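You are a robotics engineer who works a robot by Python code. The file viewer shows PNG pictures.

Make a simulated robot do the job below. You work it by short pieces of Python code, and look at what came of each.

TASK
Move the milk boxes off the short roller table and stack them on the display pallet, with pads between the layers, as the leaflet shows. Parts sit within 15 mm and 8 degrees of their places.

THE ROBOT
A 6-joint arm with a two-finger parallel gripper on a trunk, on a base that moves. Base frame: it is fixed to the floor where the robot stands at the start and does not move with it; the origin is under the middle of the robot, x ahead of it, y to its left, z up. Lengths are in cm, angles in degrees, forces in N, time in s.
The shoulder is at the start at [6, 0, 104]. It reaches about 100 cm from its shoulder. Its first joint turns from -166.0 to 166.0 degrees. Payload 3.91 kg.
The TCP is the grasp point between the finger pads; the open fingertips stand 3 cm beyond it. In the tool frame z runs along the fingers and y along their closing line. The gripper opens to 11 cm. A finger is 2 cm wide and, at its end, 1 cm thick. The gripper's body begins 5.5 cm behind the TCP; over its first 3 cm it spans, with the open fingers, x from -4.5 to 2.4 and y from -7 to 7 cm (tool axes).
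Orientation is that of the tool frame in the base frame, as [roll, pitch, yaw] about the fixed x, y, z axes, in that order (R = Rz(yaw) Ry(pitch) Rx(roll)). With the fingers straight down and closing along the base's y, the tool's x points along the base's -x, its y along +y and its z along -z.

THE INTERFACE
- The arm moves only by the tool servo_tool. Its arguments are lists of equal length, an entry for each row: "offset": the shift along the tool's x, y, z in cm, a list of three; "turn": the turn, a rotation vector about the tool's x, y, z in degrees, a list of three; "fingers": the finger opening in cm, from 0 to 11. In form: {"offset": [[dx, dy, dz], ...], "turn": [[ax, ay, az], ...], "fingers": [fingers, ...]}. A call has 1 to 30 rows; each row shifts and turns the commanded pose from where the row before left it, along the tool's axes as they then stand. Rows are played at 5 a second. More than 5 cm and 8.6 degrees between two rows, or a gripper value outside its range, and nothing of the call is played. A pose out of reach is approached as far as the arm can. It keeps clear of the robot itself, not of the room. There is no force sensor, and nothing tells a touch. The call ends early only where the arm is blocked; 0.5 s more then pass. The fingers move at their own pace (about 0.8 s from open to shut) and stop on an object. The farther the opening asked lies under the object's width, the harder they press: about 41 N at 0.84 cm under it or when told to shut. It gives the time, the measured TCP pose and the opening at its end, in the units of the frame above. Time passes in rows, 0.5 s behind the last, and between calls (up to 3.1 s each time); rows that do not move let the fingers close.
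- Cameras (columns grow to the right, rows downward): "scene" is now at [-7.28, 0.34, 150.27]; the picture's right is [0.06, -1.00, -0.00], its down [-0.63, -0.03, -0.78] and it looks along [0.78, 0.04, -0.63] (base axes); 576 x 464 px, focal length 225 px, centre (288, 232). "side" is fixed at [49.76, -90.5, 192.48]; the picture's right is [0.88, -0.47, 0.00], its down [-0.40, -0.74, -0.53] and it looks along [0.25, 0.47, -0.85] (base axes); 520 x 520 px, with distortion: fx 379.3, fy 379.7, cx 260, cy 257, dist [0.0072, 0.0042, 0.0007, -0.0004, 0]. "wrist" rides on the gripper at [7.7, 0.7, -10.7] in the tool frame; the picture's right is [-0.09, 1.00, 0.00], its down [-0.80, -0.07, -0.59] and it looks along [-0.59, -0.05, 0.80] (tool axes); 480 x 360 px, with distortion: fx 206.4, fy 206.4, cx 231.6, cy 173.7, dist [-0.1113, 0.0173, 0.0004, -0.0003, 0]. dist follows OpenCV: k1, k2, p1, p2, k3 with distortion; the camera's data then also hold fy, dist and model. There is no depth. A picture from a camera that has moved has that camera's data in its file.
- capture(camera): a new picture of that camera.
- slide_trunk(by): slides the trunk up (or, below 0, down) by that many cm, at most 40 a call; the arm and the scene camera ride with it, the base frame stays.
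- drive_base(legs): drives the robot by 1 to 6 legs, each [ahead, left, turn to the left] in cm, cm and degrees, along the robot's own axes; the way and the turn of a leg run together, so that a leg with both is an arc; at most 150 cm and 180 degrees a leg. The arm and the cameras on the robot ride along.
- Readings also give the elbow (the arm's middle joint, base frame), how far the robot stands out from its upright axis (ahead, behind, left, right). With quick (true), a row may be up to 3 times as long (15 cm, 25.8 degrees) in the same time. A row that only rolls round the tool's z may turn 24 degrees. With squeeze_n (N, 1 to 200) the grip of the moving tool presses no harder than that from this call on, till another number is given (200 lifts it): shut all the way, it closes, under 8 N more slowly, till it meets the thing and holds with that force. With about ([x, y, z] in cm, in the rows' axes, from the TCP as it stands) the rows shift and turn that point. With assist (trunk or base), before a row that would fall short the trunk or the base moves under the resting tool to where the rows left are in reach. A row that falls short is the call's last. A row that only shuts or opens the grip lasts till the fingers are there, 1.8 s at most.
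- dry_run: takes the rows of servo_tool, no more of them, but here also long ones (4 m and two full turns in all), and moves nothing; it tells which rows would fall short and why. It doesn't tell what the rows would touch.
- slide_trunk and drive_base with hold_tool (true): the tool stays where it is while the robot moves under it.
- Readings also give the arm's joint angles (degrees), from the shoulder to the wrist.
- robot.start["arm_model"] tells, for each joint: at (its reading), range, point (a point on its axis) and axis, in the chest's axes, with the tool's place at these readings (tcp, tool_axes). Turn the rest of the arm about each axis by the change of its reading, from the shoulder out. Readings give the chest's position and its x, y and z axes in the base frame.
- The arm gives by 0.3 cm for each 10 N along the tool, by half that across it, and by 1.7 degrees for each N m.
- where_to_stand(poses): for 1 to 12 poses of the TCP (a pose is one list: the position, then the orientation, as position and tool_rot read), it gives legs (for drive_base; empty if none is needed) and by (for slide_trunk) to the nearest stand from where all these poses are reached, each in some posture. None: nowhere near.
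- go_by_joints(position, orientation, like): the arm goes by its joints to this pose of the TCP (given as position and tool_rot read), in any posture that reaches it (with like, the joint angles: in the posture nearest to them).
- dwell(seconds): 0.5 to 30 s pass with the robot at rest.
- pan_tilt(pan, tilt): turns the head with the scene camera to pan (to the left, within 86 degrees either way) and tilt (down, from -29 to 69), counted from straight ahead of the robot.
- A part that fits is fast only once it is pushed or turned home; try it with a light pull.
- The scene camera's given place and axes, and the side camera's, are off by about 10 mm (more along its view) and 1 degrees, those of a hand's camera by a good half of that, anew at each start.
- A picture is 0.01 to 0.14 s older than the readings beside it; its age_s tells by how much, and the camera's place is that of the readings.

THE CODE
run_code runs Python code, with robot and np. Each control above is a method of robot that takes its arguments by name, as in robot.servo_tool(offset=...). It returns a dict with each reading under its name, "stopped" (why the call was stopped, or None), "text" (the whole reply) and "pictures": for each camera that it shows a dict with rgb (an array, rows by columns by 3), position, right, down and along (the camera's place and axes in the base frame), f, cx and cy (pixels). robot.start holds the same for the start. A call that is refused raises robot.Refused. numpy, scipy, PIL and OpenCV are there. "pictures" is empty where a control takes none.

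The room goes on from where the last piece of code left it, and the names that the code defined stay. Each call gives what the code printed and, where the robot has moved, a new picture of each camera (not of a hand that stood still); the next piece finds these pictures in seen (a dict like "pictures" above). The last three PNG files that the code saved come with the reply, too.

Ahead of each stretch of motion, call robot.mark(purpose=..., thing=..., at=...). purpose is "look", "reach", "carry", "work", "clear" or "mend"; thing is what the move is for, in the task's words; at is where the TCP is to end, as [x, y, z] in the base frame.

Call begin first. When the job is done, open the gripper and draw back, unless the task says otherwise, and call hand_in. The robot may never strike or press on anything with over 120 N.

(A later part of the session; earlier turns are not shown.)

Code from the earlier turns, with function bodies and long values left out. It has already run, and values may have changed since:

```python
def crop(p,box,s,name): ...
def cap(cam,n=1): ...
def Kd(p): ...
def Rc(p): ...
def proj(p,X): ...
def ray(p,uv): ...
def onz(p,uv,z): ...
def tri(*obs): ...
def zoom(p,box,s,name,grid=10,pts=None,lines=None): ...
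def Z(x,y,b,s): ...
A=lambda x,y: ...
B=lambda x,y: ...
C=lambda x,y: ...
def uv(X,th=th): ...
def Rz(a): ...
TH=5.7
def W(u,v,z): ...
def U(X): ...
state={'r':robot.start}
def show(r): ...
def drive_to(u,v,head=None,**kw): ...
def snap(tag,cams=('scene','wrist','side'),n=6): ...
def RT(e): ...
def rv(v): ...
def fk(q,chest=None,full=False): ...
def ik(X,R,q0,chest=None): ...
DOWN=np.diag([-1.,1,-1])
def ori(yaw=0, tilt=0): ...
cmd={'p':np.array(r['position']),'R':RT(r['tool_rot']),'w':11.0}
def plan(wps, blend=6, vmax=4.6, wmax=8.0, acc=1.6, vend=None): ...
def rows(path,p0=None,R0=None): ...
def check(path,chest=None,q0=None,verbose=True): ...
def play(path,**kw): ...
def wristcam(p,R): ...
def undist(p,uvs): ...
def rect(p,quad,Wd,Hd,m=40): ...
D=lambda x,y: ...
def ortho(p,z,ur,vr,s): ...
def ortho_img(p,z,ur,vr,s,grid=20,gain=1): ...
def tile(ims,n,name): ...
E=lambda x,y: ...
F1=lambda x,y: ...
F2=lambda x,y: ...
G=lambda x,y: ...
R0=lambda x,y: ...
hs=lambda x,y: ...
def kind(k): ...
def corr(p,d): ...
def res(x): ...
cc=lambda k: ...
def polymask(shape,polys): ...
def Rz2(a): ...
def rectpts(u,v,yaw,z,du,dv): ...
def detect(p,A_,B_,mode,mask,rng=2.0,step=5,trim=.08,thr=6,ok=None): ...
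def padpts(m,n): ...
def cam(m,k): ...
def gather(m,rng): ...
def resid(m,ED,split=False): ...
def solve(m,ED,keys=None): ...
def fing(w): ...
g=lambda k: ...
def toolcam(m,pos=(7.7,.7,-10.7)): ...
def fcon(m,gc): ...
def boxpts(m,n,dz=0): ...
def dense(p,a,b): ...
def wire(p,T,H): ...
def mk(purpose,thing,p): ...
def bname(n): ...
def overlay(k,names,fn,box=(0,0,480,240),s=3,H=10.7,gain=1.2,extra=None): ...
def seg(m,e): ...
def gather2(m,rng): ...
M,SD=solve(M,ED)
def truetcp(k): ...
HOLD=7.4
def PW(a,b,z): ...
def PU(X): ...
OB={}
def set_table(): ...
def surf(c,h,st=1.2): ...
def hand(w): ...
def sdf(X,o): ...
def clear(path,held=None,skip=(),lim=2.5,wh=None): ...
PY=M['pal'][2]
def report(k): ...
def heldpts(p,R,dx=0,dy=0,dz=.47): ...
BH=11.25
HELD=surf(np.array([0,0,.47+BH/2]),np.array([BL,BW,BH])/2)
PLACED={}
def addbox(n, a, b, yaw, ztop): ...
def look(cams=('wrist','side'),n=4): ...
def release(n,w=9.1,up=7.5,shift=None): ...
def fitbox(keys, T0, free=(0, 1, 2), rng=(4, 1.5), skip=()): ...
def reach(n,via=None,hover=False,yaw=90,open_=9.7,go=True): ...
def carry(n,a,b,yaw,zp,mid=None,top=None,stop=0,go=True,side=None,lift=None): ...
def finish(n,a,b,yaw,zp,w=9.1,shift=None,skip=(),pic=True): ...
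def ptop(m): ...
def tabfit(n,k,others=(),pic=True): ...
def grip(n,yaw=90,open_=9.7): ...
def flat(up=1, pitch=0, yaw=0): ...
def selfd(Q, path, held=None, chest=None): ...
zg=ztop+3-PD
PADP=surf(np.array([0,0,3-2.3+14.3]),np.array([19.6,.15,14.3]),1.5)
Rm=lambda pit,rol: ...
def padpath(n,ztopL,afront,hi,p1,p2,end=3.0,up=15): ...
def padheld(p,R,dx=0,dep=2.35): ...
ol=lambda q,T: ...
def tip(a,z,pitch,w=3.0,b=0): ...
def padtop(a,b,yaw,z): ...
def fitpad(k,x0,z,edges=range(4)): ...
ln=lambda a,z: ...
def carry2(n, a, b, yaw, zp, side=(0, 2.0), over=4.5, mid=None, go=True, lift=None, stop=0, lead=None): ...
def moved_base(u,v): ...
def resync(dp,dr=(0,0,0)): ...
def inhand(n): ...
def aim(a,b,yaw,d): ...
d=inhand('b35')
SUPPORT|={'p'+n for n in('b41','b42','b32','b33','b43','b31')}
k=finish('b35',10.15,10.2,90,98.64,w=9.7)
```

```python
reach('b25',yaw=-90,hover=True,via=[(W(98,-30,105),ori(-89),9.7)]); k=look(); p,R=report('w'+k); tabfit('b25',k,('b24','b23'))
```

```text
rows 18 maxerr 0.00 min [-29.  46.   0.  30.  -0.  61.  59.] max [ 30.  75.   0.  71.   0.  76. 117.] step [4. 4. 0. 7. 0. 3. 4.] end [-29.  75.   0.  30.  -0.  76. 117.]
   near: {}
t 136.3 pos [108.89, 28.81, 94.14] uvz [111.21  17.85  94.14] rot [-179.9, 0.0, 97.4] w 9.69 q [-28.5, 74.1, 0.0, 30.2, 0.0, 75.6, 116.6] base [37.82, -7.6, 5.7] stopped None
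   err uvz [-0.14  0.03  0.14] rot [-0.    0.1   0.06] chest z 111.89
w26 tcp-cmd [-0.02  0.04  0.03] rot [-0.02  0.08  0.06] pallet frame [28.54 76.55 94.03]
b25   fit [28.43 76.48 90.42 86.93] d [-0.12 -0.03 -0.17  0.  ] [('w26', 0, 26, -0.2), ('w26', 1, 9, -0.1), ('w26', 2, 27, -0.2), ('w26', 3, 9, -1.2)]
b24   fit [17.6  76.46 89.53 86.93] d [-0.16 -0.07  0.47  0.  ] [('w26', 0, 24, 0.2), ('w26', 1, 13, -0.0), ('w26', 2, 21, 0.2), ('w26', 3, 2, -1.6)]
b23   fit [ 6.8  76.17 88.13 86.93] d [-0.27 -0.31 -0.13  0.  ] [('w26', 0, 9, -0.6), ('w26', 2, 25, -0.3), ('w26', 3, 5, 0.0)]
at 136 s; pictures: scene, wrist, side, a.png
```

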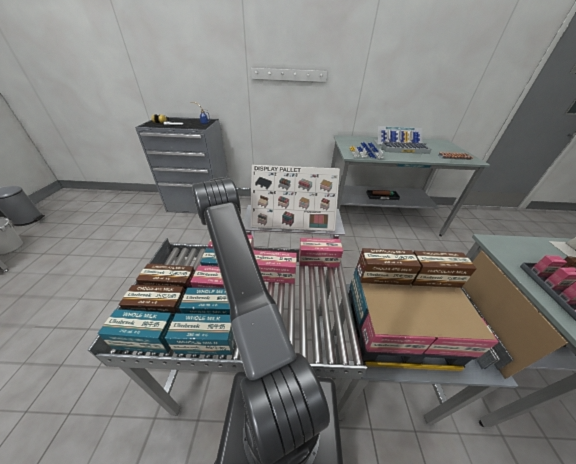

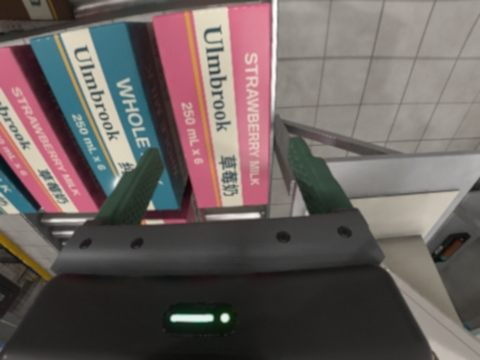

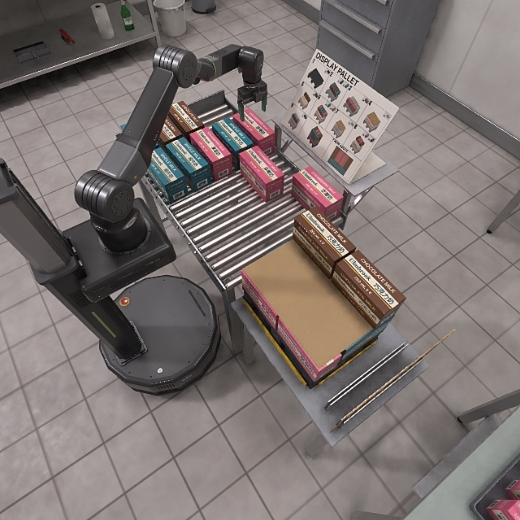

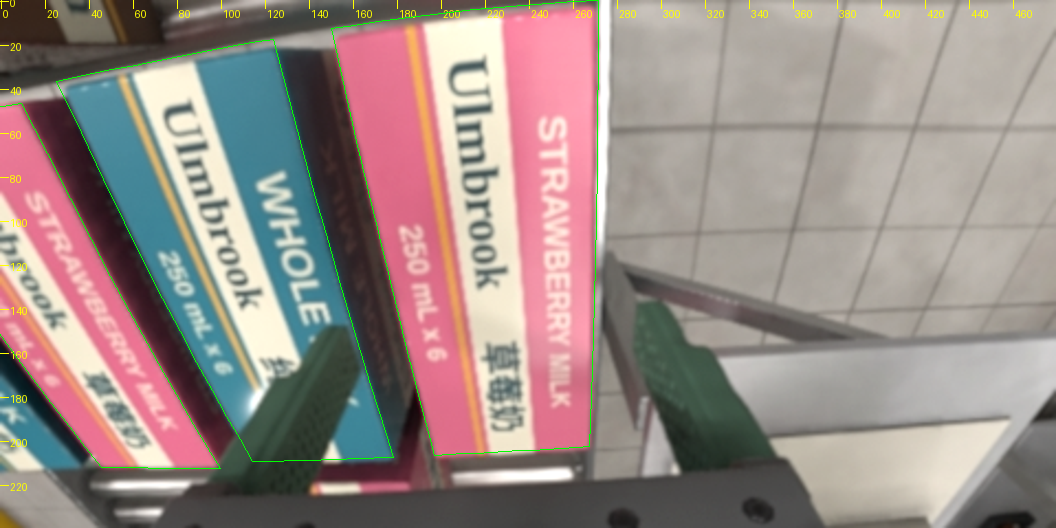

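```python
M['b24'][1]-=.22; set_table()
grip('b25',yaw=-90); d=inhand('b25')
zp=98.17+np.clip(d[2],.3,.55)
a,b=aim(-4.65,-15.65,-180,d); print(a,b,zp)
carry2('b25',a,b,-180,zp,side=(-1.5,2.5),mid=[(PW(-5,26,105),ori(-160),HOLD)])
k=finish('b25',-4.65,-15.65,0,98.64,w=9.7)
```

```text
near: {('hand', 'b24'): (0.47, 5), ('hand', 'b25'): (0.51, 5), ('hand', 'shelf'): (2.15, 5)}
t 138.4 pos [108.93, 28.82, 87.48] uvz [111.25  17.86  87.48] rot [-179.8, 0.1, 97.4] w 8.57 q [-28.5, 79.3, 0.0, 30.1, 0.0, 70.6, 116.7] base [37.82, -7.61, 5.7] stopped None
   err uvz [0.02 0.07 0.08] rot [-0.11  0.2   0.23] chest z 111.89
w27 tcp-cmd [-0.14  0.13  0.07] rot [-0.09  0.26  0.08] pallet frame [28.29 76.61 87.46]
   fit [28.26 76.47 90.38 86.93] d [-0.17 -0.   -0.04  0.  ] [('w27', 0, 22, -0.6), ('w27', 2, 23, -0.6)]
   in hand [-0.13 -0.03  0.54]
-4.515789880248018 -15.65 98.70590972199322
rows 31 maxerr 0.00 min [-28.  29.   0.  29.   0.  51. 117.] max [ 55.  79.   0.  99.   0.  82. 138.] step [ 6.  5.  0. 10.  0.  5.  3.] end [ 55.  71.   0.  30.   0.  79. 124.]
   near: {('hand', 'b24'): (1.14, 1), ('hand', 'shelf'): (2.41, 1), ('held', 'b24'): (2.0, 4), ('held', 'rollers'): (0.23, 1), ('held', 'pb35'): (0.45, 19), ('held', 'pb44'): (0.53, 31), ('held', 'pb41'): (0.31, 31), ('held', 'pb43'): (0.31, 31), ('held', 'pad1'): (-0.04, 31), ('held', 'pb42'): (1.73, 31)}
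t 142.1 pos [85.77, -17.39, 105.01] uvz [ 83.62 -25.82 105.01] rot [179.8, 0.1, 36.5] w 8.57 q [10.6, 29.9, 0.0, 98.5, -0.2, 51.5, 138.5] base [37.82, -7.61, 5.7] stopped None
   err uvz [ 0.08 -0.07  0.17] rot [-0.22 -0.02  0.25] chest z 112.01
t 145.5 pos [87.35, -66.68, 98.84] uvz [ 80.3  -75.03  98.84] rot [-179.8, 0.2, 7.0] w 8.57 q [54.4, 70.0, 0.0, 31.1, 0.0, 78.8, 124.1] base [37.82, -7.6, 5.7] stopped None
   err uvz [ 0.31 -0.1   0.13] rot [0.2  0.2  0.25] chest z 111.84
t 148.5 pos [87.3, -66.63, 106.25] uvz [ 80.25 -74.97 106.25] rot [-179.8, 0.2, 7.0] w 9.71 q [54.4, 66.3, 0.0, 26.8, -0.1, 87.0, 124.1] base [37.82, -7.61, 5.7] stopped None
   err uvz [ 0.26 -0.04  0.04] rot [0.2  0.2  0.25] chest z 111.99
w28 tcp-cmd [ 0.35  0.12 -0.03] rot [0.21 0.21 0.32] pallet frame [ -4.16 -15.54 106.18]
   fit [ -4.43 -15.71   0.32  98.17] d [ 0.22 -0.06  0.32  0.  ] [('w28', 0, 25, -0.1), ('w28', 1, 15, -0.1), ('w28', 2, 26, -0.0), ('w28', 3, 9, -0.2)]
at 148 s; pictures: scene, wrist, side, a.png
```

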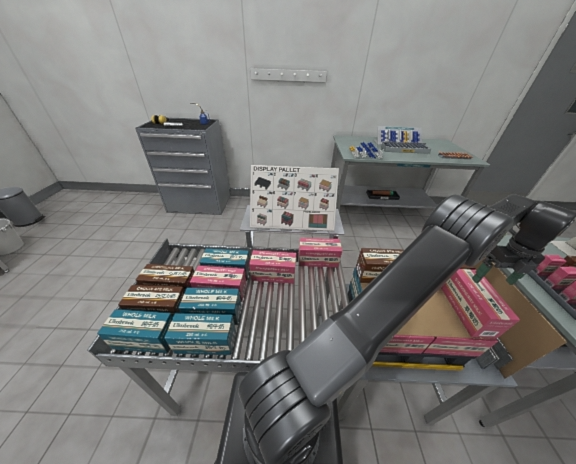

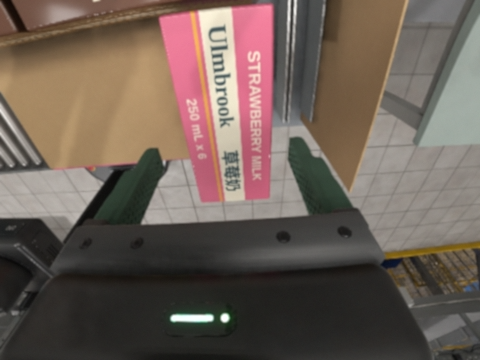

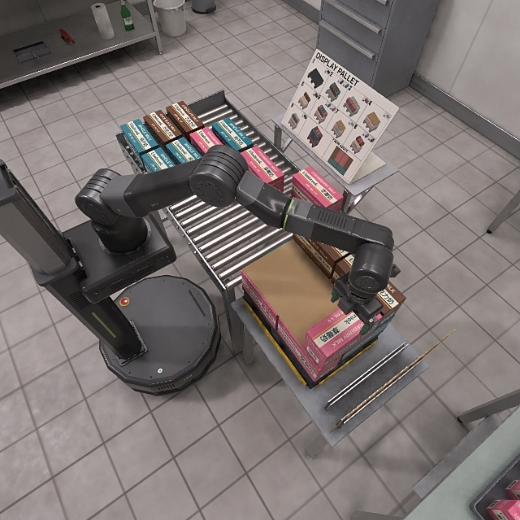

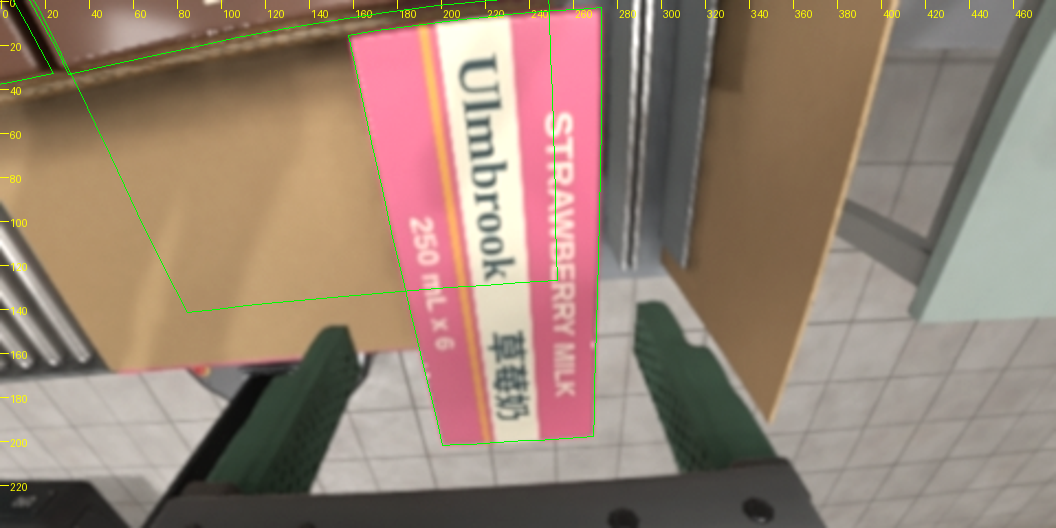

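```python
plan.__defaults__=(6,4.9,8.4,1.8,None)
def cycle2(n,a,b,via=None,w=9.1,side=(-1.5,2.5),mid=None,yaw=-180,ztop=98.17,pyaw=-90,tyaw=0):
    reach(n,yaw=pyaw,via=via); d=inhand(n); d[0]=np.clip(d[0],-.6,.6)
    zp=ztop+np.clip(d[2],.3,.55); aa,bb=aim(a,b,yaw,d)
    path=carry2(n,aa,bb,yaw,zp,side=side,mid=mid,go=False)
    cl=min([sdf(p+HELD@R.T,OB[m]).min() for p,R,_ in path[:-6] for m in OB if m[:2]=='pb' and abs(OB[m][0][2]+BH/2-ztop)<2]+[9]); print('   transit clearance',cl); assert cl>.9
    mk('carry',bname(n),path[-1][0]); assert check(path,verbose=False)[1]<.05; play(path)
    return finish(n,a,b,tyaw,ztop+.47,w=w)
k=cycle2('b24',-4.7,-5.2,via=[(PW(0,22,105),ori(-135),9.7)],mid=[(PW(-7,27,105),ori(-165),HOLD)])
```

```text
rows 26 maxerr 0.00 min [-33.  35.   0.  27.  -0.  51. 111.] max [ 54.  67.   0.  93.   0.  87. 124.] step [ 6.  5.  0. 10.  0.  5.  3.] end [-33.  67.   0.  59.  -0.  54. 122.]
   near: {('hand', 'b23'): (0.47, 26), ('hand', 'b24'): (0.51, 26)}
t 154.7 pos [98.23, 27.47, 87.67] uvz [100.47  17.58  87.67] rot [180.0, 0.0, 96.5] w 8.58 q [-32.9, 66.8, 0.0, 59.2, 0.0, 53.8, 121.9] base [37.82, -7.61, 5.7] stopped None
   err uvz [0.07 0.23 0.27] rot [ 0.   -0.    0.22] chest z 111.93
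w29 tcp-cmd [0.24 0.3  0.13] rot [-0.04  0.08  0.23] pallet frame [17.84 76.54 87.53]
   fit [17.81 76.31 89.07 86.93] d [ 0.21  0.07 -0.46  0.  ] [('w29', 0, 21, -0.1), ('w29', 1, 2, -0.0), ('w29', 2, 23, -0.1)]
   in hand [-0.23 -0.03  0.6 ]
rows 27 maxerr 0.00 min [-33.  26.   0.  56.   0.  49. 122.] max [ 50.  67.   0. 104.   0.  68. 143.] step [7. 4. 0. 8. 0. 5. 4.] end [ 50.  58.   0.  57.   0.  65. 129.]
   near: {('hand', 'b23'): (1.08, 1), ('held', 'b23'): (1.87, 4), ('held', 'b34'): (1.41, 4), ('held', 'rollers'): (0.25, 1), ('held', 'pb35'): (1.19, 24), ('held', 'pb44'): (0.46, 25), ('hand', 'pb25'): (0.61, 27), ('held', 'pb25'): (1.77, 25), ('held', 'pb42'): (0.32, 27), ('held', 'pb43'): (0.32, 27), ('held', 'pad1'): (-0.03, 27), ('held', 'pb41'): (1.85, 27), ('held', 'pb32'): (1.85, 27), ('held', 'pb31'): (1.11, 27)}
   transit clearance 1.9749336754402527
t 160.4 pos [86.1, -56.22, 98.95] uvz [ 80.09 -64.49  98.95] rot [-179.7, 0.1, 6.7] w 8.58 q [49.1, 57.3, 0.0, 57.7, 0.0, 64.9, 129.7] base [37.82, -7.6, 5.7] stopped None
   err uvz [ 0.25 -0.01  0.23] rot [ 0.3   0.11 -0.05] chest z 112.01
t 162.3 pos [86.07, -56.31, 106.18] uvz [ 80.05 -64.58 106.18] rot [-179.7, 0.1, 6.7] w 9.14 q [49.2, 52.6, 0.0, 54.1, 0.1, 73.4, 129.6] base [37.82, -7.61, 5.7] stopped None
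   err uvz [ 0.21 -0.1  -0.04] rot [ 0.3   0.11 -0.05] chest z 111.98
w30 tcp-cmd [ 0.19 -0.06  0.02] rot [0.28 0.16 0.05] pallet frame [ -4.28  -5.26 106.24]
   fit [-4.53 -5.17 -0.32 98.17] d [ 0.17  0.03 -0.32  0.  ] [('w30', 0, 25, -0.1), ('w30', 1, 15, -0.2), ('w30', 2, 26, -0.1), ('w30', 3, 9, 0.1)]
at 162 s; pictures: scene, wrist, side, a.png
```

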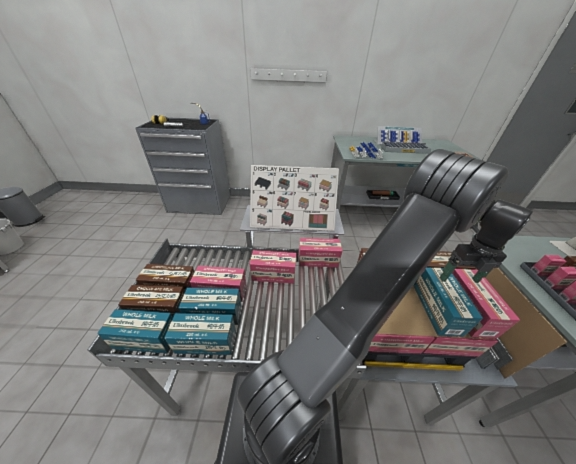

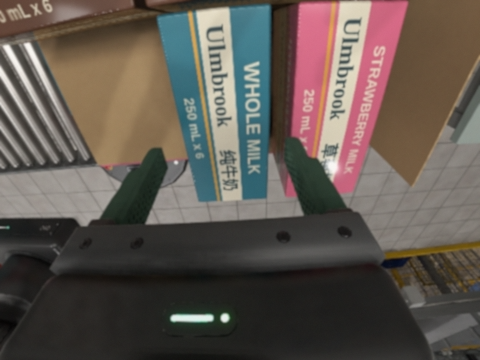

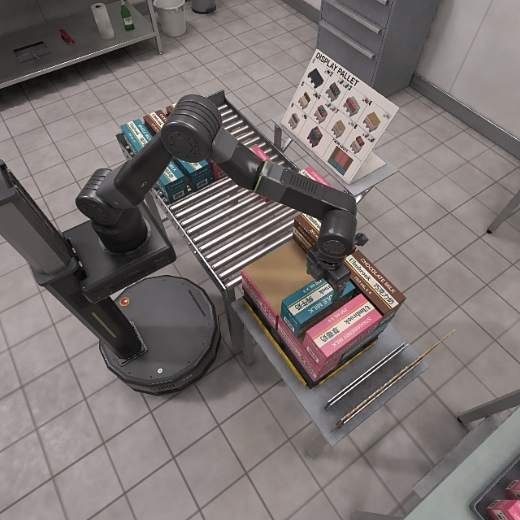

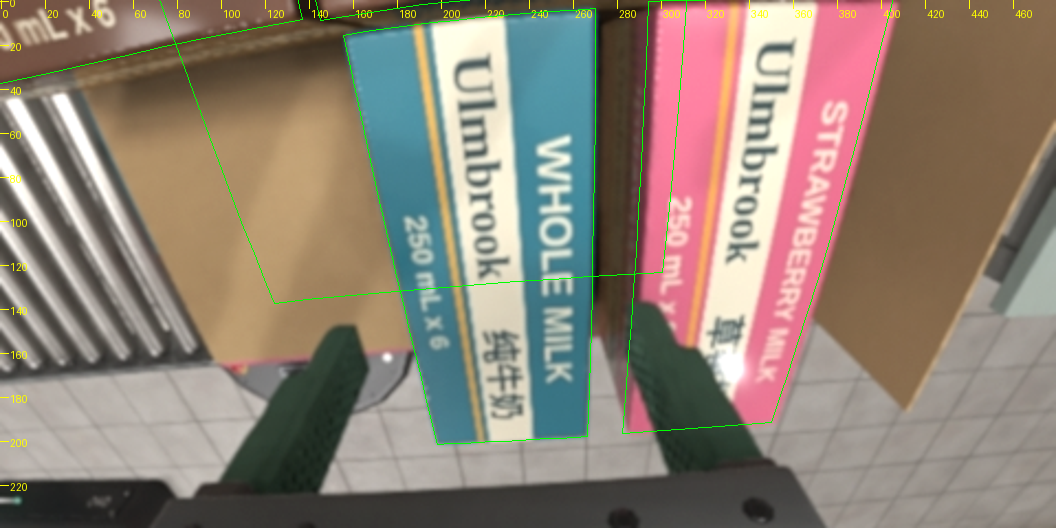

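```python
resync((.13,.05,.05))
k=cycle2('b21',-4.62,5.3,via=[(PW(-8,30,105),ori(-135),9.7)],mid=[(PW(-8,32,105),ori(-160),HOLD)])
```

```text
rows 23 maxerr 0.00 min [-59.  21.   0.  54.  -0.  20. 116.] max [ 49.  53.   0. 122.   0.  73. 146.] step [10.  4.  0.  9.  0.  4.  5.] end [-59.  50.   0. 110.  -0.  20. 146.]
   near: {('hand', 'b21'): (0.51, 23), ('hand', 'b22'): (0.47, 23)}
t 167.9 pos [66.25, 23.79, 87.53] uvz [68.29 17.09 87.53] rot [179.8, 0.0, 98.4] w 8.59 q [-58.7, 49.7, 0.0, 110.1, -0.2, 20.0, 146.0] base [37.83, -7.6, 5.7] stopped None
   err uvz [-0.12  0.11  0.13] rot [ 0.01 -0.2   0.19] chest z 112.02
w31 tcp-cmd [-0.09  0.16  0.07] rot [-0.02 -0.11  0.16] pallet frame [-14.5   76.63  87.47]
   fit [-14.49  76.46  91.23  86.93] d [-0.08 -0.   -0.23  0.  ] [('w31', 0, 22, -0.4), ('w31', 2, 24, -0.3)]
   in hand [-0.17  0.    0.54]
rows 24 maxerr 0.00 min [-59.  17.   0.  75.  -0.  20. 136.] max [ 43.  50.   0. 120.   0.  59. 150.] step [9. 7. 0. 6. 0. 8. 2.] end [ 43.  49.   0.  76.   0.  55. 136.]
   near: {('hand', 'b22'): (1.03, 1), ('held', 'b11'): (1.31, 1), ('held', 'b22'): (1.93, 4), ('held', 'rollers'): (0.24, 1), ('held', 'pb35'): (0.58, 22), ('hand', 'pb24'): (0.59, 24), ('held', 'pb44'): (1.25, 24), ('held', 'pb24'): (1.74, 24), ('held', 'pb32'): (0.31, 24), ('held', 'pb31'): (0.31, 24), ('held', 'pad1'): (-0.04, 24), ('held', 'pb42'): (1.85, 24), ('held', 'pb43'): (1.64, 24), ('held', 'pb33'): (1.99, 24)}
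   transit clearance 2.2972899749612035
t 173.1 pos [84.73, -45.8, 98.89] uvz [ 79.76 -53.99  98.89] rot [-179.8, 0.1, 7.0] w 8.59 q [42.4, 48.5, 0.0, 76.4, 0.0, 55.2, 136.2] base [37.82, -7.6, 5.7] stopped None
   err uvz [ 0.1  -0.01  0.18] rot [0.2  0.1  0.25] chest z 111.97
t 175.2 pos [84.7, -45.77, 106.39] uvz [ 79.74 -53.96 106.39] rot [-179.9, 0.0, 6.9] w 9.09 q [42.4, 42.5, 0.0, 73.3, 0.1, 64.1, 136.1] base [37.82, -7.61, 5.7] stopped None
   err uvz [0.07 0.03 0.18] rot [0.1  0.   0.15] chest z 111.94
w32 tcp-cmd [0.04 0.05 0.01] rot [0.15 0.07 0.18] pallet frame [ -4.41   5.35 106.22]
   fit [-4.7   5.4   0.12 98.17] d [-0.08  0.1   0.12  0.  ] [('w32', 0, 25, 0.0), ('w32', 1, 15, -0.0), ('w32', 2, 26, 0.0), ('w32', 3, 9, -0.1)]
at 175 s; pictures: scene, wrist, side, a.png
```

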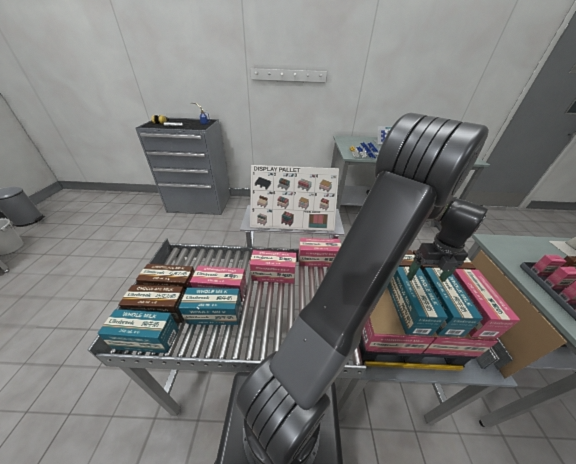

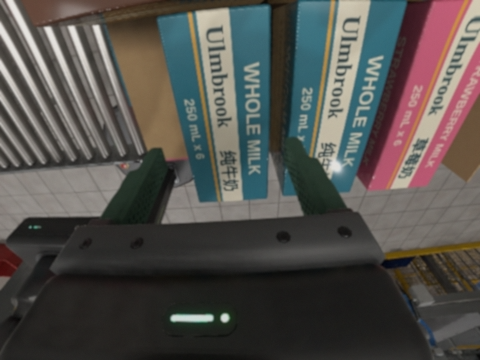

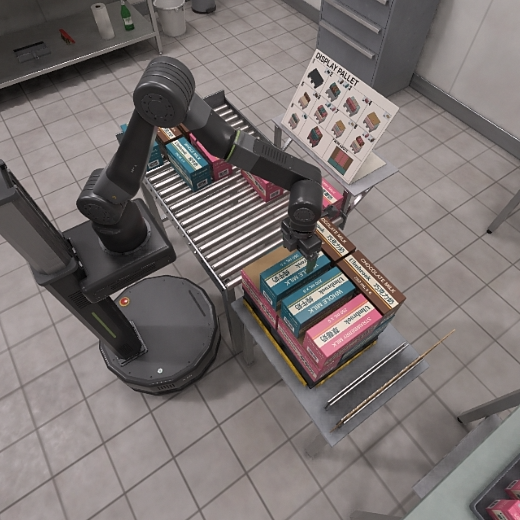

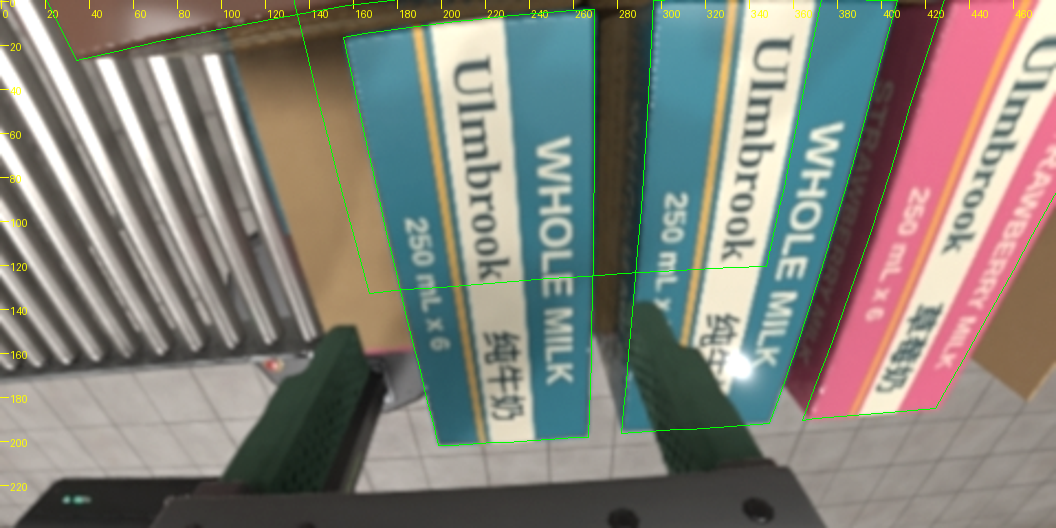

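```python
M['b45'][2]+=.3; set_table()
k=cycle2('b45',-4.6,15.8,via=[(PW(10,24,105.5),ori(-125),9.7)],mid=[(PW(-3,33,104.5),ori(-160),HOLD)])
```

```text
rows 17 maxerr 0.00 min [ 5. 41.  0. 43.  0. 62. 82.] max [ 42.  74.   0.  76.   0.  70. 136.] step [4. 5. 0. 8. 0. 3. 6.] end [ 5. 74.  0. 43.  0. 63. 82.]
   near: {('hand', 'shelf'): (0.74, 17), ('hand', 'b45'): (0.51, 17), ('hand', 'leaflet'): (2.02, 16)}
t 179.6 pos [113.97, -13.45, 87.39] uvz [112.07 -24.7   87.39] rot [-179.9, 0.1, 97.8] w 8.6 q [5.3, 73.6, 0.0, 43.3, -0.2, 63.0, 82.4] base [37.82, -7.61, 5.7] stopped None
   err uvz [-0.05  0.18 -0.01] rot [-0.1   0.1   0.17] chest z 111.93
w33 tcp-cmd [-0.16  0.14 -0.04] rot [-0.18  0.16  0.26] pallet frame [28.38 33.94 87.35]
   fit [28.37 33.79 90.71 86.93] d [-0.16 -0.   -0.16  0.  ] [('w33', 0, 22, 0.1), ('w33', 2, 24, 0.2)]
   in hand [-0.15 -0.01  0.43]
rows 21 maxerr 0.00 min [ 5. 29.  0. 42. -0. 47. 82.] max [ 34.  74.   0. 101.   0.  75. 147.] step [6. 5. 0. 9. 0. 4. 8.] end [ 34.  42.   0.  91.   0.  47. 145.]
   near: {('hand', 'shelf'): (1.29, 1), ('held', 'rollers'): (0.26, 1), ('held', 'pb35'): (0.62, 21), ('hand', 'pb21'): (0.45, 21), ('held', 'pb21'): (1.7, 21), ('held', 'pb33'): (0.2, 21), ('held', 'pb31'): (0.2, 21), ('held', 'pad1'): (-0.15, 21), ('held', 'pb32'): (1.83, 21)}
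   transit clearance 1.720948472927579
t 184.1 pos [83.36, -35.29, 98.63] uvz [ 79.44 -43.39  98.63] rot [-180.0, 0.1, 7.1] w 8.6 q [33.3, 41.5, 0.0, 91.2, 0.0, 47.1, 145.0] base [37.82, -7.6, 5.7] stopped None
   err uvz [-0.03  0.09  0.03] rot [-0.    0.1   0.35] chest z 112.04
t 185.9 pos [83.31, -35.31, 106.13] uvz [ 79.39 -43.41 106.13] rot [-179.9, 0.1, 7.2] w 9.11 q [33.4, 34.5, 0.0, 88.0, 0.0, 57.5, 144.9] base [37.82, -7.61, 5.7] stopped None
   err uvz [-0.08  0.07  0.03] rot [0.1  0.1  0.45] chest z 111.98
w34 tcp-cmd [ 0.2   0.07 -0.18] rot [0.13 0.1  0.45] pallet frame [ -4.25  15.86 105.91]
   fit [-4.65 15.88  0.27 98.17] d [-0.05  0.08  0.27  0.  ] [('w34', 0, 25, 0.3), ('w34', 1, 16, 0.1), ('w34', 2, 26, 0.2), ('w34', 3, 9, 0.8)]
at 186 s; pictures: scene, wrist, side, a.png
```

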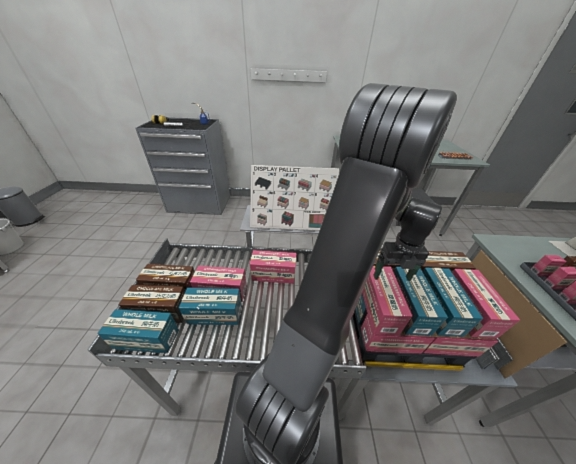

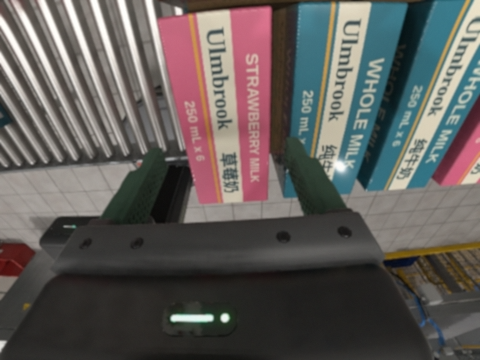

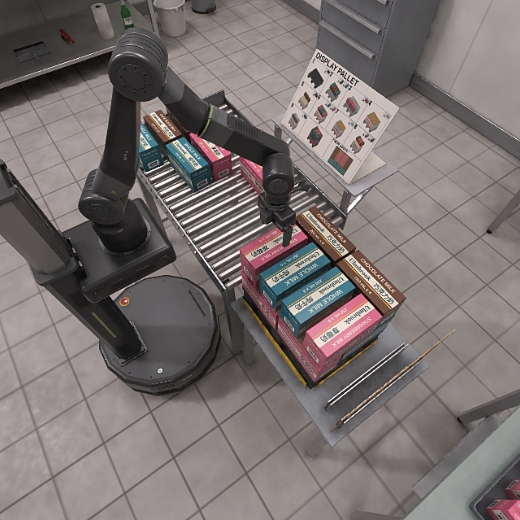

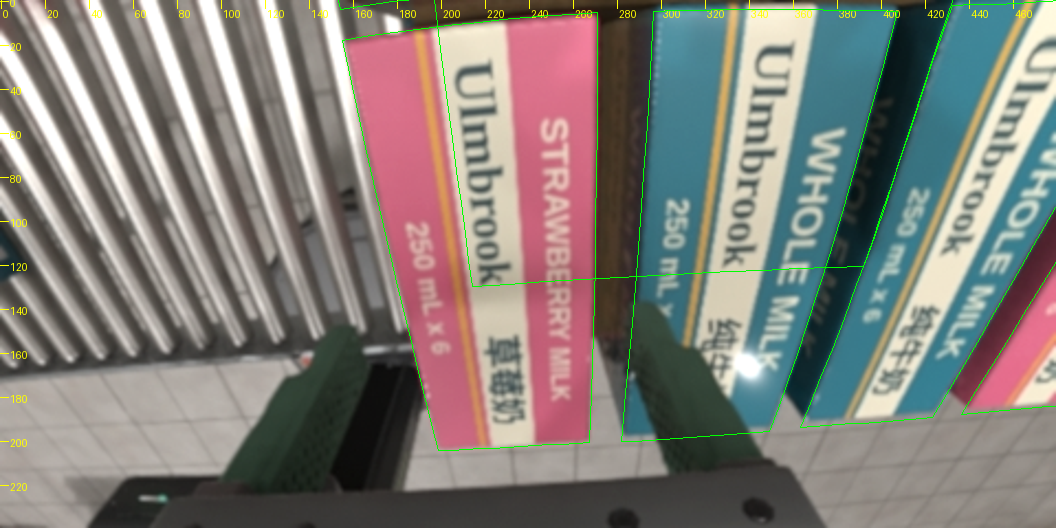

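```python
resync((0,0,0),(0,0,.2))
for n in('b25','b24','b21','b44','b35'):
    print(n,end=''); fitbox(['sd'+k],PLACED[n],free=(0,1,2),rng=(1.5,1.5))
ZT2=98.17; FL=rv([0,0,180])
def padpathB(hi,p1,p2,end=3.0,up=14.5,afront=-14.5):
    u,v,yw,_=M['padB']; R0=ori(yw)@FL; R1=flat(-1,1); z0=cmd['p'][2]; a=afront-3.4
    return plan([(W(u,v,z0+up),R0,0,3.8),(W(u-p1[0],v+p1[1],hi),Rm(p1[2],p1[3])@FL,0),(W(p2[0],p2[1],hi+p2[2]),Rm(p2[3],p2[4])@FL,0),(PW(a,0,ZT2+12),R1,0),(PW(a,0,ZT2+end),R1,0,3.2)],blend=[2.5,7,7,5])
sv=dict(cmd); obB=OB.pop('padB')
ch=(W(30.4,-39.6,112),np.array(state['r']['chest axes']).T)
u,v,yw,_=M['padB']; cmd.update(p=W(u,v,zg),R=ori(yw)@FL,w=0); qg,e=ik(cmd['p'],cmd['R'],[45,60,0,40,0,70,135],ch); print(qg,e)
for hi,p1,p2 in ((124,(14,0,60,0),(67.5,-80,-1,85,42)),(122,(14,0,60,0),(67.5,-82,0,86,42)),(122,(14,0,62,0),(67.5,-82,-1,88,48))):
    path=padpathB(hi,p1,p2); Q,e=check(path,ch,qg); selfd(Q,path,PADP,ch)
    print({n:round(min(float(sdf(p+PADP@R.T,OB[n]).min()) for p,R,w in path[5:-4]),1) for n in('rack','pb41','pb44','pb25','pb24','pb45','green')})
cmd.update(sv); OB['padB']=obB
```

```text
b25   fit [ -4.34 -15.97   0.35  98.17] d [ 0.1  -0.26  0.03  0.  ] [('sd34', 0, 9, 0.4), ('sd34', 1, 4, 0.3), ('sd34', 2, 9, 0.4), ('sd34', 3, 5, 0.2)]
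b24   fit [-4.35 -5.22 -0.47 98.17] d [ 0.18 -0.05 -0.15  0.  ] [('sd34', 0, 9, 0.4), ('sd34', 1, 4, 0.2), ('sd34', 2, 9, 0.3), ('sd34', 3, 4, 0.1)]
b21   fit [-4.55  5.28  0.14 98.17] d [ 0.14 -0.12  0.02  0.  ] [('sd34', 0, 8, 0.2), ('sd34', 1, 4, 0.1), ('sd34', 2, 9, 0.2), ('sd34', 3, 4, 0.1)]
b44   fit [ 10.37 -10.18  90.06  98.17] d [ 0.17 -0.13 -0.04  0.  ] [('sd34', 0, 9, 0.1), ('sd34', 1, 3, 0.2), ('sd34', 2, 9, 0.2), ('sd34', 3, 4, 0.3)]
b35   fit [10.39 10.24 90.23 98.17] d [ 0.04 -0.01  0.41  0.  ] [('sd34', 0, 8, 0.1), ('sd34', 1, 3, -0.2), ('sd34', 2, 8, 0.1), ('sd34', 3, 3, -0.0)]
[ 41.46  71.77   0.    33.92   0.05  74.28 137.13] 6.271383185847191e-14
rows 28 maxerr 0.00 min [41. 28.  0. 28.  0. 66. 87.] max [ 75.  72.   0. 124. 108.  90. 137.] step [ 4.  7.  0.  8. 10.  7.  7.] end [ 70.  62.   0. 121. 108.  90.  87.]
   self: {('hand', 'upper'): (4.1, 24), ('hand', 'plate'): (1.4, 26), ('hand', 'j1'): (7.0, 27)}
{'rack': 3.6, 'pb41': 9.1, 'pb44': -0.4, 'pb25': -0.4, 'pb24': 5.0, 'pb45': 9.7, 'green': 17.5}
rows 28 maxerr 0.00 min [41. 31.  0. 28.  0. 64. 87.] max [ 76.  72.   0. 124. 108.  90. 137.] step [ 4.  7.  0.  8. 10.  7.  7.] end [ 70.  62.   0. 121. 108.  90.  87.]
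   self: {('hand', 'upper'): (4.1, 24), ('hand', 'plate'): (1.4, 26), ('hand', 'j1'): (7.0, 27)}
{'rack': 3.2, 'pb41': 8.0, 'pb44': -0.1, 'pb25': 0.5, 'pb24': 5.1, 'pb45': 9.5, 'green': 17.5}
rows 28 maxerr 0.00 min [41. 32.  0. 28.  0. 64. 87.] max [ 76.  72.   0. 124. 108.  90. 137.] step [ 4.  7.  0.  8. 10.  7.  8.] end [ 70.  62.   0. 121. 108.  90.  87.]
   self: {('hand', 'upper'): (4.2, 24), ('hand', 'plate'): (1.4, 26), ('hand', 'j1'): (7.0, 27)}
{'rack': 3.1, 'pb41': 8.3, 'pb44': -0.6, 'pb25': 0.4, 'pb24': 5.1, 'pb45': 10.2, 'green': 17.5}
at 186 s; pictures: none, as the robot has not moved
```

```python
def padpathB(hi,p1,p2,end=3.0,up=14.5,afront=-14.5,back=4):
    u,v,yw,_=M['padB']; R0=ori(yw)@FL; R1=flat(-1,1); p0=cmd['p']; a=afront-3.4
    return plan([(p0+[0,0,2.5],R0,0,3),(p0+Rz(TH+yw)@[-back,0,up],R0,0,4),(W(u-p1[0],v+p1[1],hi),Rm(p1[2],p1[3])@FL,0),(W(p2[0],p2[1],hi+p2[2]),Rm(p2[3],p2[4])@FL,0),(PW(a,0,ZT2+12),R1,0),(PW(a,0,ZT2+end),R1,0,3.2)],blend=[1.2,2.5,7,7,5])
sv=dict(cmd); obB=OB.pop('padB')
ch=(W(30.2,-36.6,112),np.array(state['r']['chest axes']).T)
cmd.update(p=W(u,v,zg),R=ori(yw)@FL,w=0); qg,e=ik(cmd['p'],cmd['R'],[45,60,0,40,0,70,135],ch); print(qg,e)
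for hi,p1,p2 in ((123,(15,0,68,0),(67.5,-85,0,88,42)),(124,(15,0,65,0),(67.5,-85,0,90,42)),(125,(16,0,70,0),(67.5,-83,-1,90,45))):
    path=padpathB(hi,p1,p2); Q,e=check(path,ch,qg); selfd(Q,path,PADP,ch)
    print({n:round(min(float(sdf(p+PADP@R.T,OB[n]).min()) for p,R,w in path[6:-4]),1) for n in('rack','pb41','pb44','pb25','pb24','pb45','green')})
cmd.update(sv); OB['padB']=obB
```

```text
[ 43.07  75.96   0.    24.78   0.05  79.22 135.52] 3.3446810798318034e-14
rows 28 maxerr 0.00 min [43. 34.  0. 24.  0. 67. 91.] max [ 77.  76.   0. 120. 107.  88. 136.] step [ 4.  7.  0.  8. 10.  7.  7.] end [ 72.  60.   0. 117. 107.  88.  93.]
   self: {('hand', 'upper'): (6.6, 24), ('hand', 'plate'): (3.6, 27), ('hand', 'j1'): (10.0, 27)}
{'rack': 3.1, 'pb41': 11.5, 'pb44': 1.8, 'pb25': 2.6, 'pb24': 8.2, 'pb45': 10.4, 'green': 17.6}
rows 28 maxerr 0.00 min [43. 34.  0. 24.  0. 68. 93.] max [ 77.  76.   0. 120. 107.  88. 136.] step [ 4.  7.  0.  8. 10.  6.  6.] end [ 72.  60.   0. 117. 107.  88.  93.]
   self: {('hand', 'upper'): (6.6, 24), ('hand', 'plate'): (3.6, 27), ('hand', 'j1'): (10.0, 27)}
{'rack': 3.6, 'pb41': 11.7, 'pb44': 2.6, 'pb25': 2.9, 'pb24': 9.5, 'pb45': 10.8, 'green': 17.6}
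rows 29 maxerr 0.00 min [43. 33.  0. 24.  0. 68. 91.] max [ 77.  76.   0. 120. 107.  88. 136.] step [4. 7. 0. 7. 9. 6. 6.] end [ 72.  60.   0. 117. 107.  88.  93.]
   self: {('hand', 'upper'): (6.6, 25), ('hand', 'plate'): (3.6, 28), ('hand', 'j1'): (10.0, 28)}
{'rack': 3.4, 'pb41': 13.0, 'pb44': 2.9, 'pb25': 3.6, 'pb24': 9.2, 'pb45': 10.7, 'green': 17.6}
at 186 s; pictures: none, as the robot has not moved
```

```python
u,v,yw,_=M['padB']
mk('reach','pad',W(u,v,zg))
h0=np.degrees(np.arctan2(state['r']['chest axes'][0][1],state['r']['chest axes'][0][0]))
def moved_base(u,v):
    r0=state['r']; b0=np.array(r0['robot x, y, heading']); hd=lambda r:np.degrees(np.arctan2(r['chest axes'][0][1],r['chest axes'][0][0]))
    x,y,h=b0; d=Rz(-hd(r0))@(W(u,v,0)-np.array([x,y,0])); r=robot.drive_base(legs=[[float(d[0]),float(d[1]),0.0]]); state['r']=r; show(r); assert not r['stopped']
    b1=np.array(r['robot x, y, heading']); Rr=Rz(hd(r)-hd(r0)); cmd['p']=Rr@(cmd['p']-np.r_[b0[:2],0])+np.r_[b1[:2],0]; cmd['R']=Rr@cmd['R']
    print('base uv',U(np.r_[b1[:2],0]),'reading-cmd',U(np.array(r['position'])-cmd['p']),hd(r))
moved_base(30.0,-36.6)
R=ori(yw)@FL
path=plan([(W(u-2,v+1.5,zg+11),R,3.5),(W(u,v,zg+5),R,3.5,2.8),(W(u,v,zg),R,3.5,1.8)],blend=[4,1.5]); Q,e=check(path); c=clear(path,lim=4); assert e<.05 and all(d[0]>.8 for d in c.values())
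play(path); k=look(('wrist','side','scene')); report('w'+k)
q=cam(M,'w'+k); XB=padpts(M,'padB')
overlay('w'+k,[],'a.png',extra=[proj(q,XB[1]+np.outer(np.linspace(.2,.75,20),XB[2]-XB[1]))],box=(80,0,400,240),s=3.5)
```

```text
t 188.0 pos [79.14, -61.28, 106.09] uvz [ 72.66 -68.84 106.09] rot [-179.9, 0.2, 7.1] w 9.11 q [33.4, 34.5, 0.0, 88.0, 0.0, 57.5, 144.9] base [33.52, -33.77, 5.6] stopped None
base uv [ 30.   -36.93   0.  ] reading-cmd [ 0.07  0.26 -0.01] 5.497369763753018
rows 12 maxerr 0.00 min [ 33.  34.   0.  25.   0.  58. 135.] max [ 43.  75.   0.  88.   0.  84. 145.] step [ 2.  6.  0. 12.  0.  6.  2.] end [ 43.  75.   0.  26.   0.  78. 136.]
   near: {('hand', 'padB'): (1.55, 12)}
t 190.8 pos [95.19, -83.18, 95.03] uvz [ 86.46 -92.22  95.03] rot [-179.7, 0.1, 7.2] w 3.52 q [42.7, 74.6, 0.0, 27.4, 0.1, 78.1, 135.7] base [33.52, -33.78, 5.6] stopped None
   err uvz [ 0.14  0.35 -0.09] rot [0.3  0.11 0.29] chest z 111.88
w35 tcp-cmd [ 0.2   0.35 -0.17] rot [0.32 0.1  0.2 ] pallet frame [  1.7  -33.06  94.95]
at 191 s; pictures: scene, wrist, side, a.png
```

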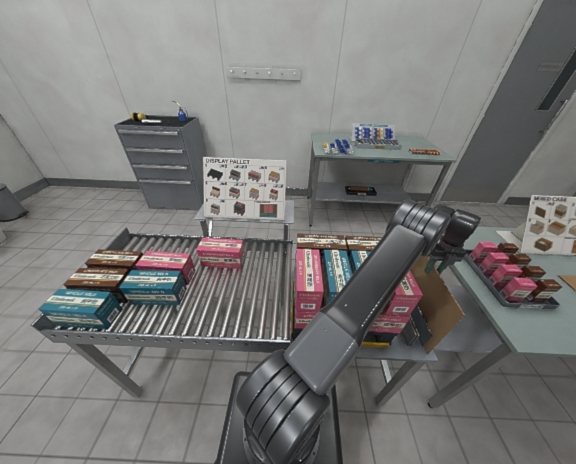

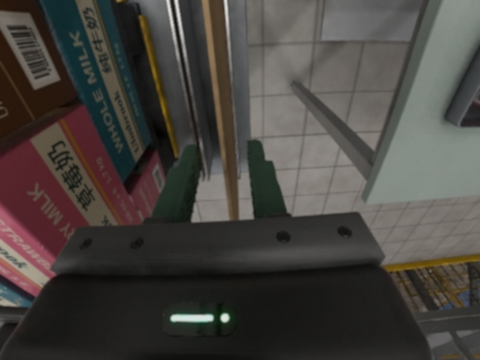

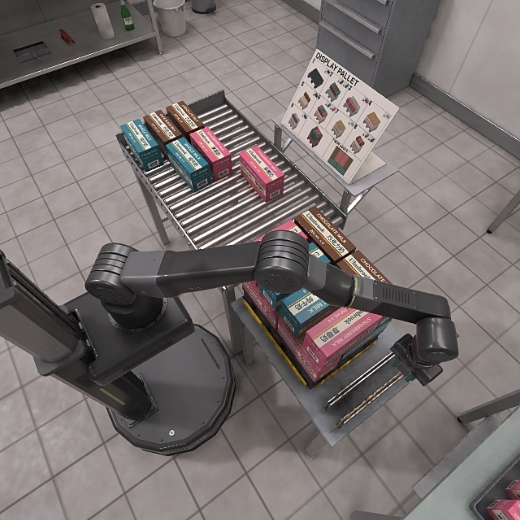

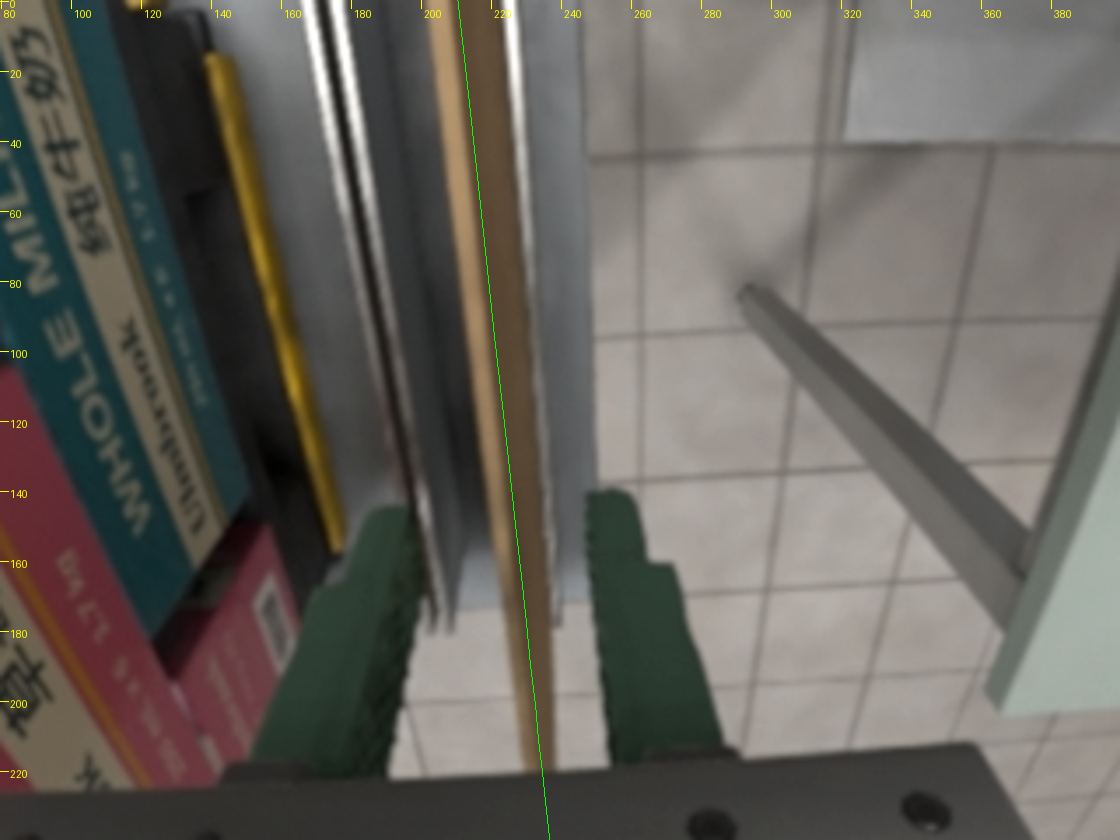

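```python
resync((.15,.28,-.05),(.15,0,.2))
play([(cmd['p'],cmd['R'],0.0)]); OB.pop('padB'); assert .1<state['r']['width']<.5
M['padB'][1]=U(cmd['p'])[1]
path=padpathB(126,(16,0,70,0),(67.5,-84,-1,90,45)); Q,e=check(path); selfd(Q,path,PADP)
cl={n:round(min(float(sdf(p+PADP@R.T,OB[n]).min()) for p,R,w in path[6:-4]),1) for n in('rack','pb41','pb44','pb25','pb24','pb45','green')}; print(cl)
dr=robot.dry_run(**rows(path[:30]))['text']; print(dr)
assert e<.05 and min(cl.values())>2.5 and len(path)<=30 and 'every row' in dr
mk('carry','pad',PW(-17.9,0,ZT2+.3)); play(path); k=look(('wrist','side','scene')); p,R=report('w'+k)
T=padheld(p,R); print(PU(T)); x=fitpad('sd'+k,(PU(T)[:,0].mean(),PU(T)[:,1].mean(),0),PU(T)[:,2].mean()+.15)
overlay('sd'+k,[],'a.png',box=(200,190,430,410),s=4.5,extra=ol(cam(M,'sd'+k),T))
```

```text
t 191.5 pos [95.19, -83.26, 95.14] uvz [ 86.45 -92.3   95.14] rot [-179.8, 0.2, 7.1] w 0.18 q [42.7, 74.7, 0.0, 27.3, 0.0, 78.1, 135.8] base [33.52, -33.78, 5.6] stopped None
   err uvz [-0.02 -0.01  0.07] rot [ 0.05  0.2  -0.01] chest z 111.88
rows 29 maxerr 0.00 min [43. 32.  0. 27.  0. 68. 92.] max [ 77.  75.   0. 120. 107.  88. 136.] step [4. 7. 0. 7. 9. 6. 6.] end [ 72.  60.   0. 118. 107.  88.  92.]
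   self: {('hand', 'upper'): (6.3, 25), ('hand', 'plate'): (3.4, 28), ('hand', 'j1'): (9.6, 28)}
{'rack': 3.7, 'pb41': 12.8, 'pb44': 4.1, 'pb25': 4.7, 'pb24': 10.5, 'pb45': 10.9, 'green': 17.9}
every row is in reach
t 198.3 pos [71.77, -52.55, 101.06] uvz [ 66.2  -59.42 101.06] rot [-91.0, 0.1, -83.3] w 0.17 q [71.6, 59.8, 0.0, 118.3, 107.2, 88.4, 91.8] base [33.52, -33.78, 5.6] stopped None
   err uvz [-0.12  0.11 -0.11] rot [ 0.1   0.   -0.05] chest z 112.0
w36 tcp-cmd [-0.07  0.05 -0.03] rot [ 0.   -0.01 -0.02] pallet frame [-17.97   0.05 101.14]
[[-17.33 -19.45 101.13]
 [ 11.17 -19.46 100.64]
 [ 11.18  19.54 100.64]
 [-17.31  19.55 101.13]]
pad sd36 [-2.88  0.12 -0.32] [(0, 13, 0.3), (1, 20, 0.9), (2, 15, 0.1), (3, 21, 0.2)]
at 198 s; pictures: scene, wrist, side, a.png
```

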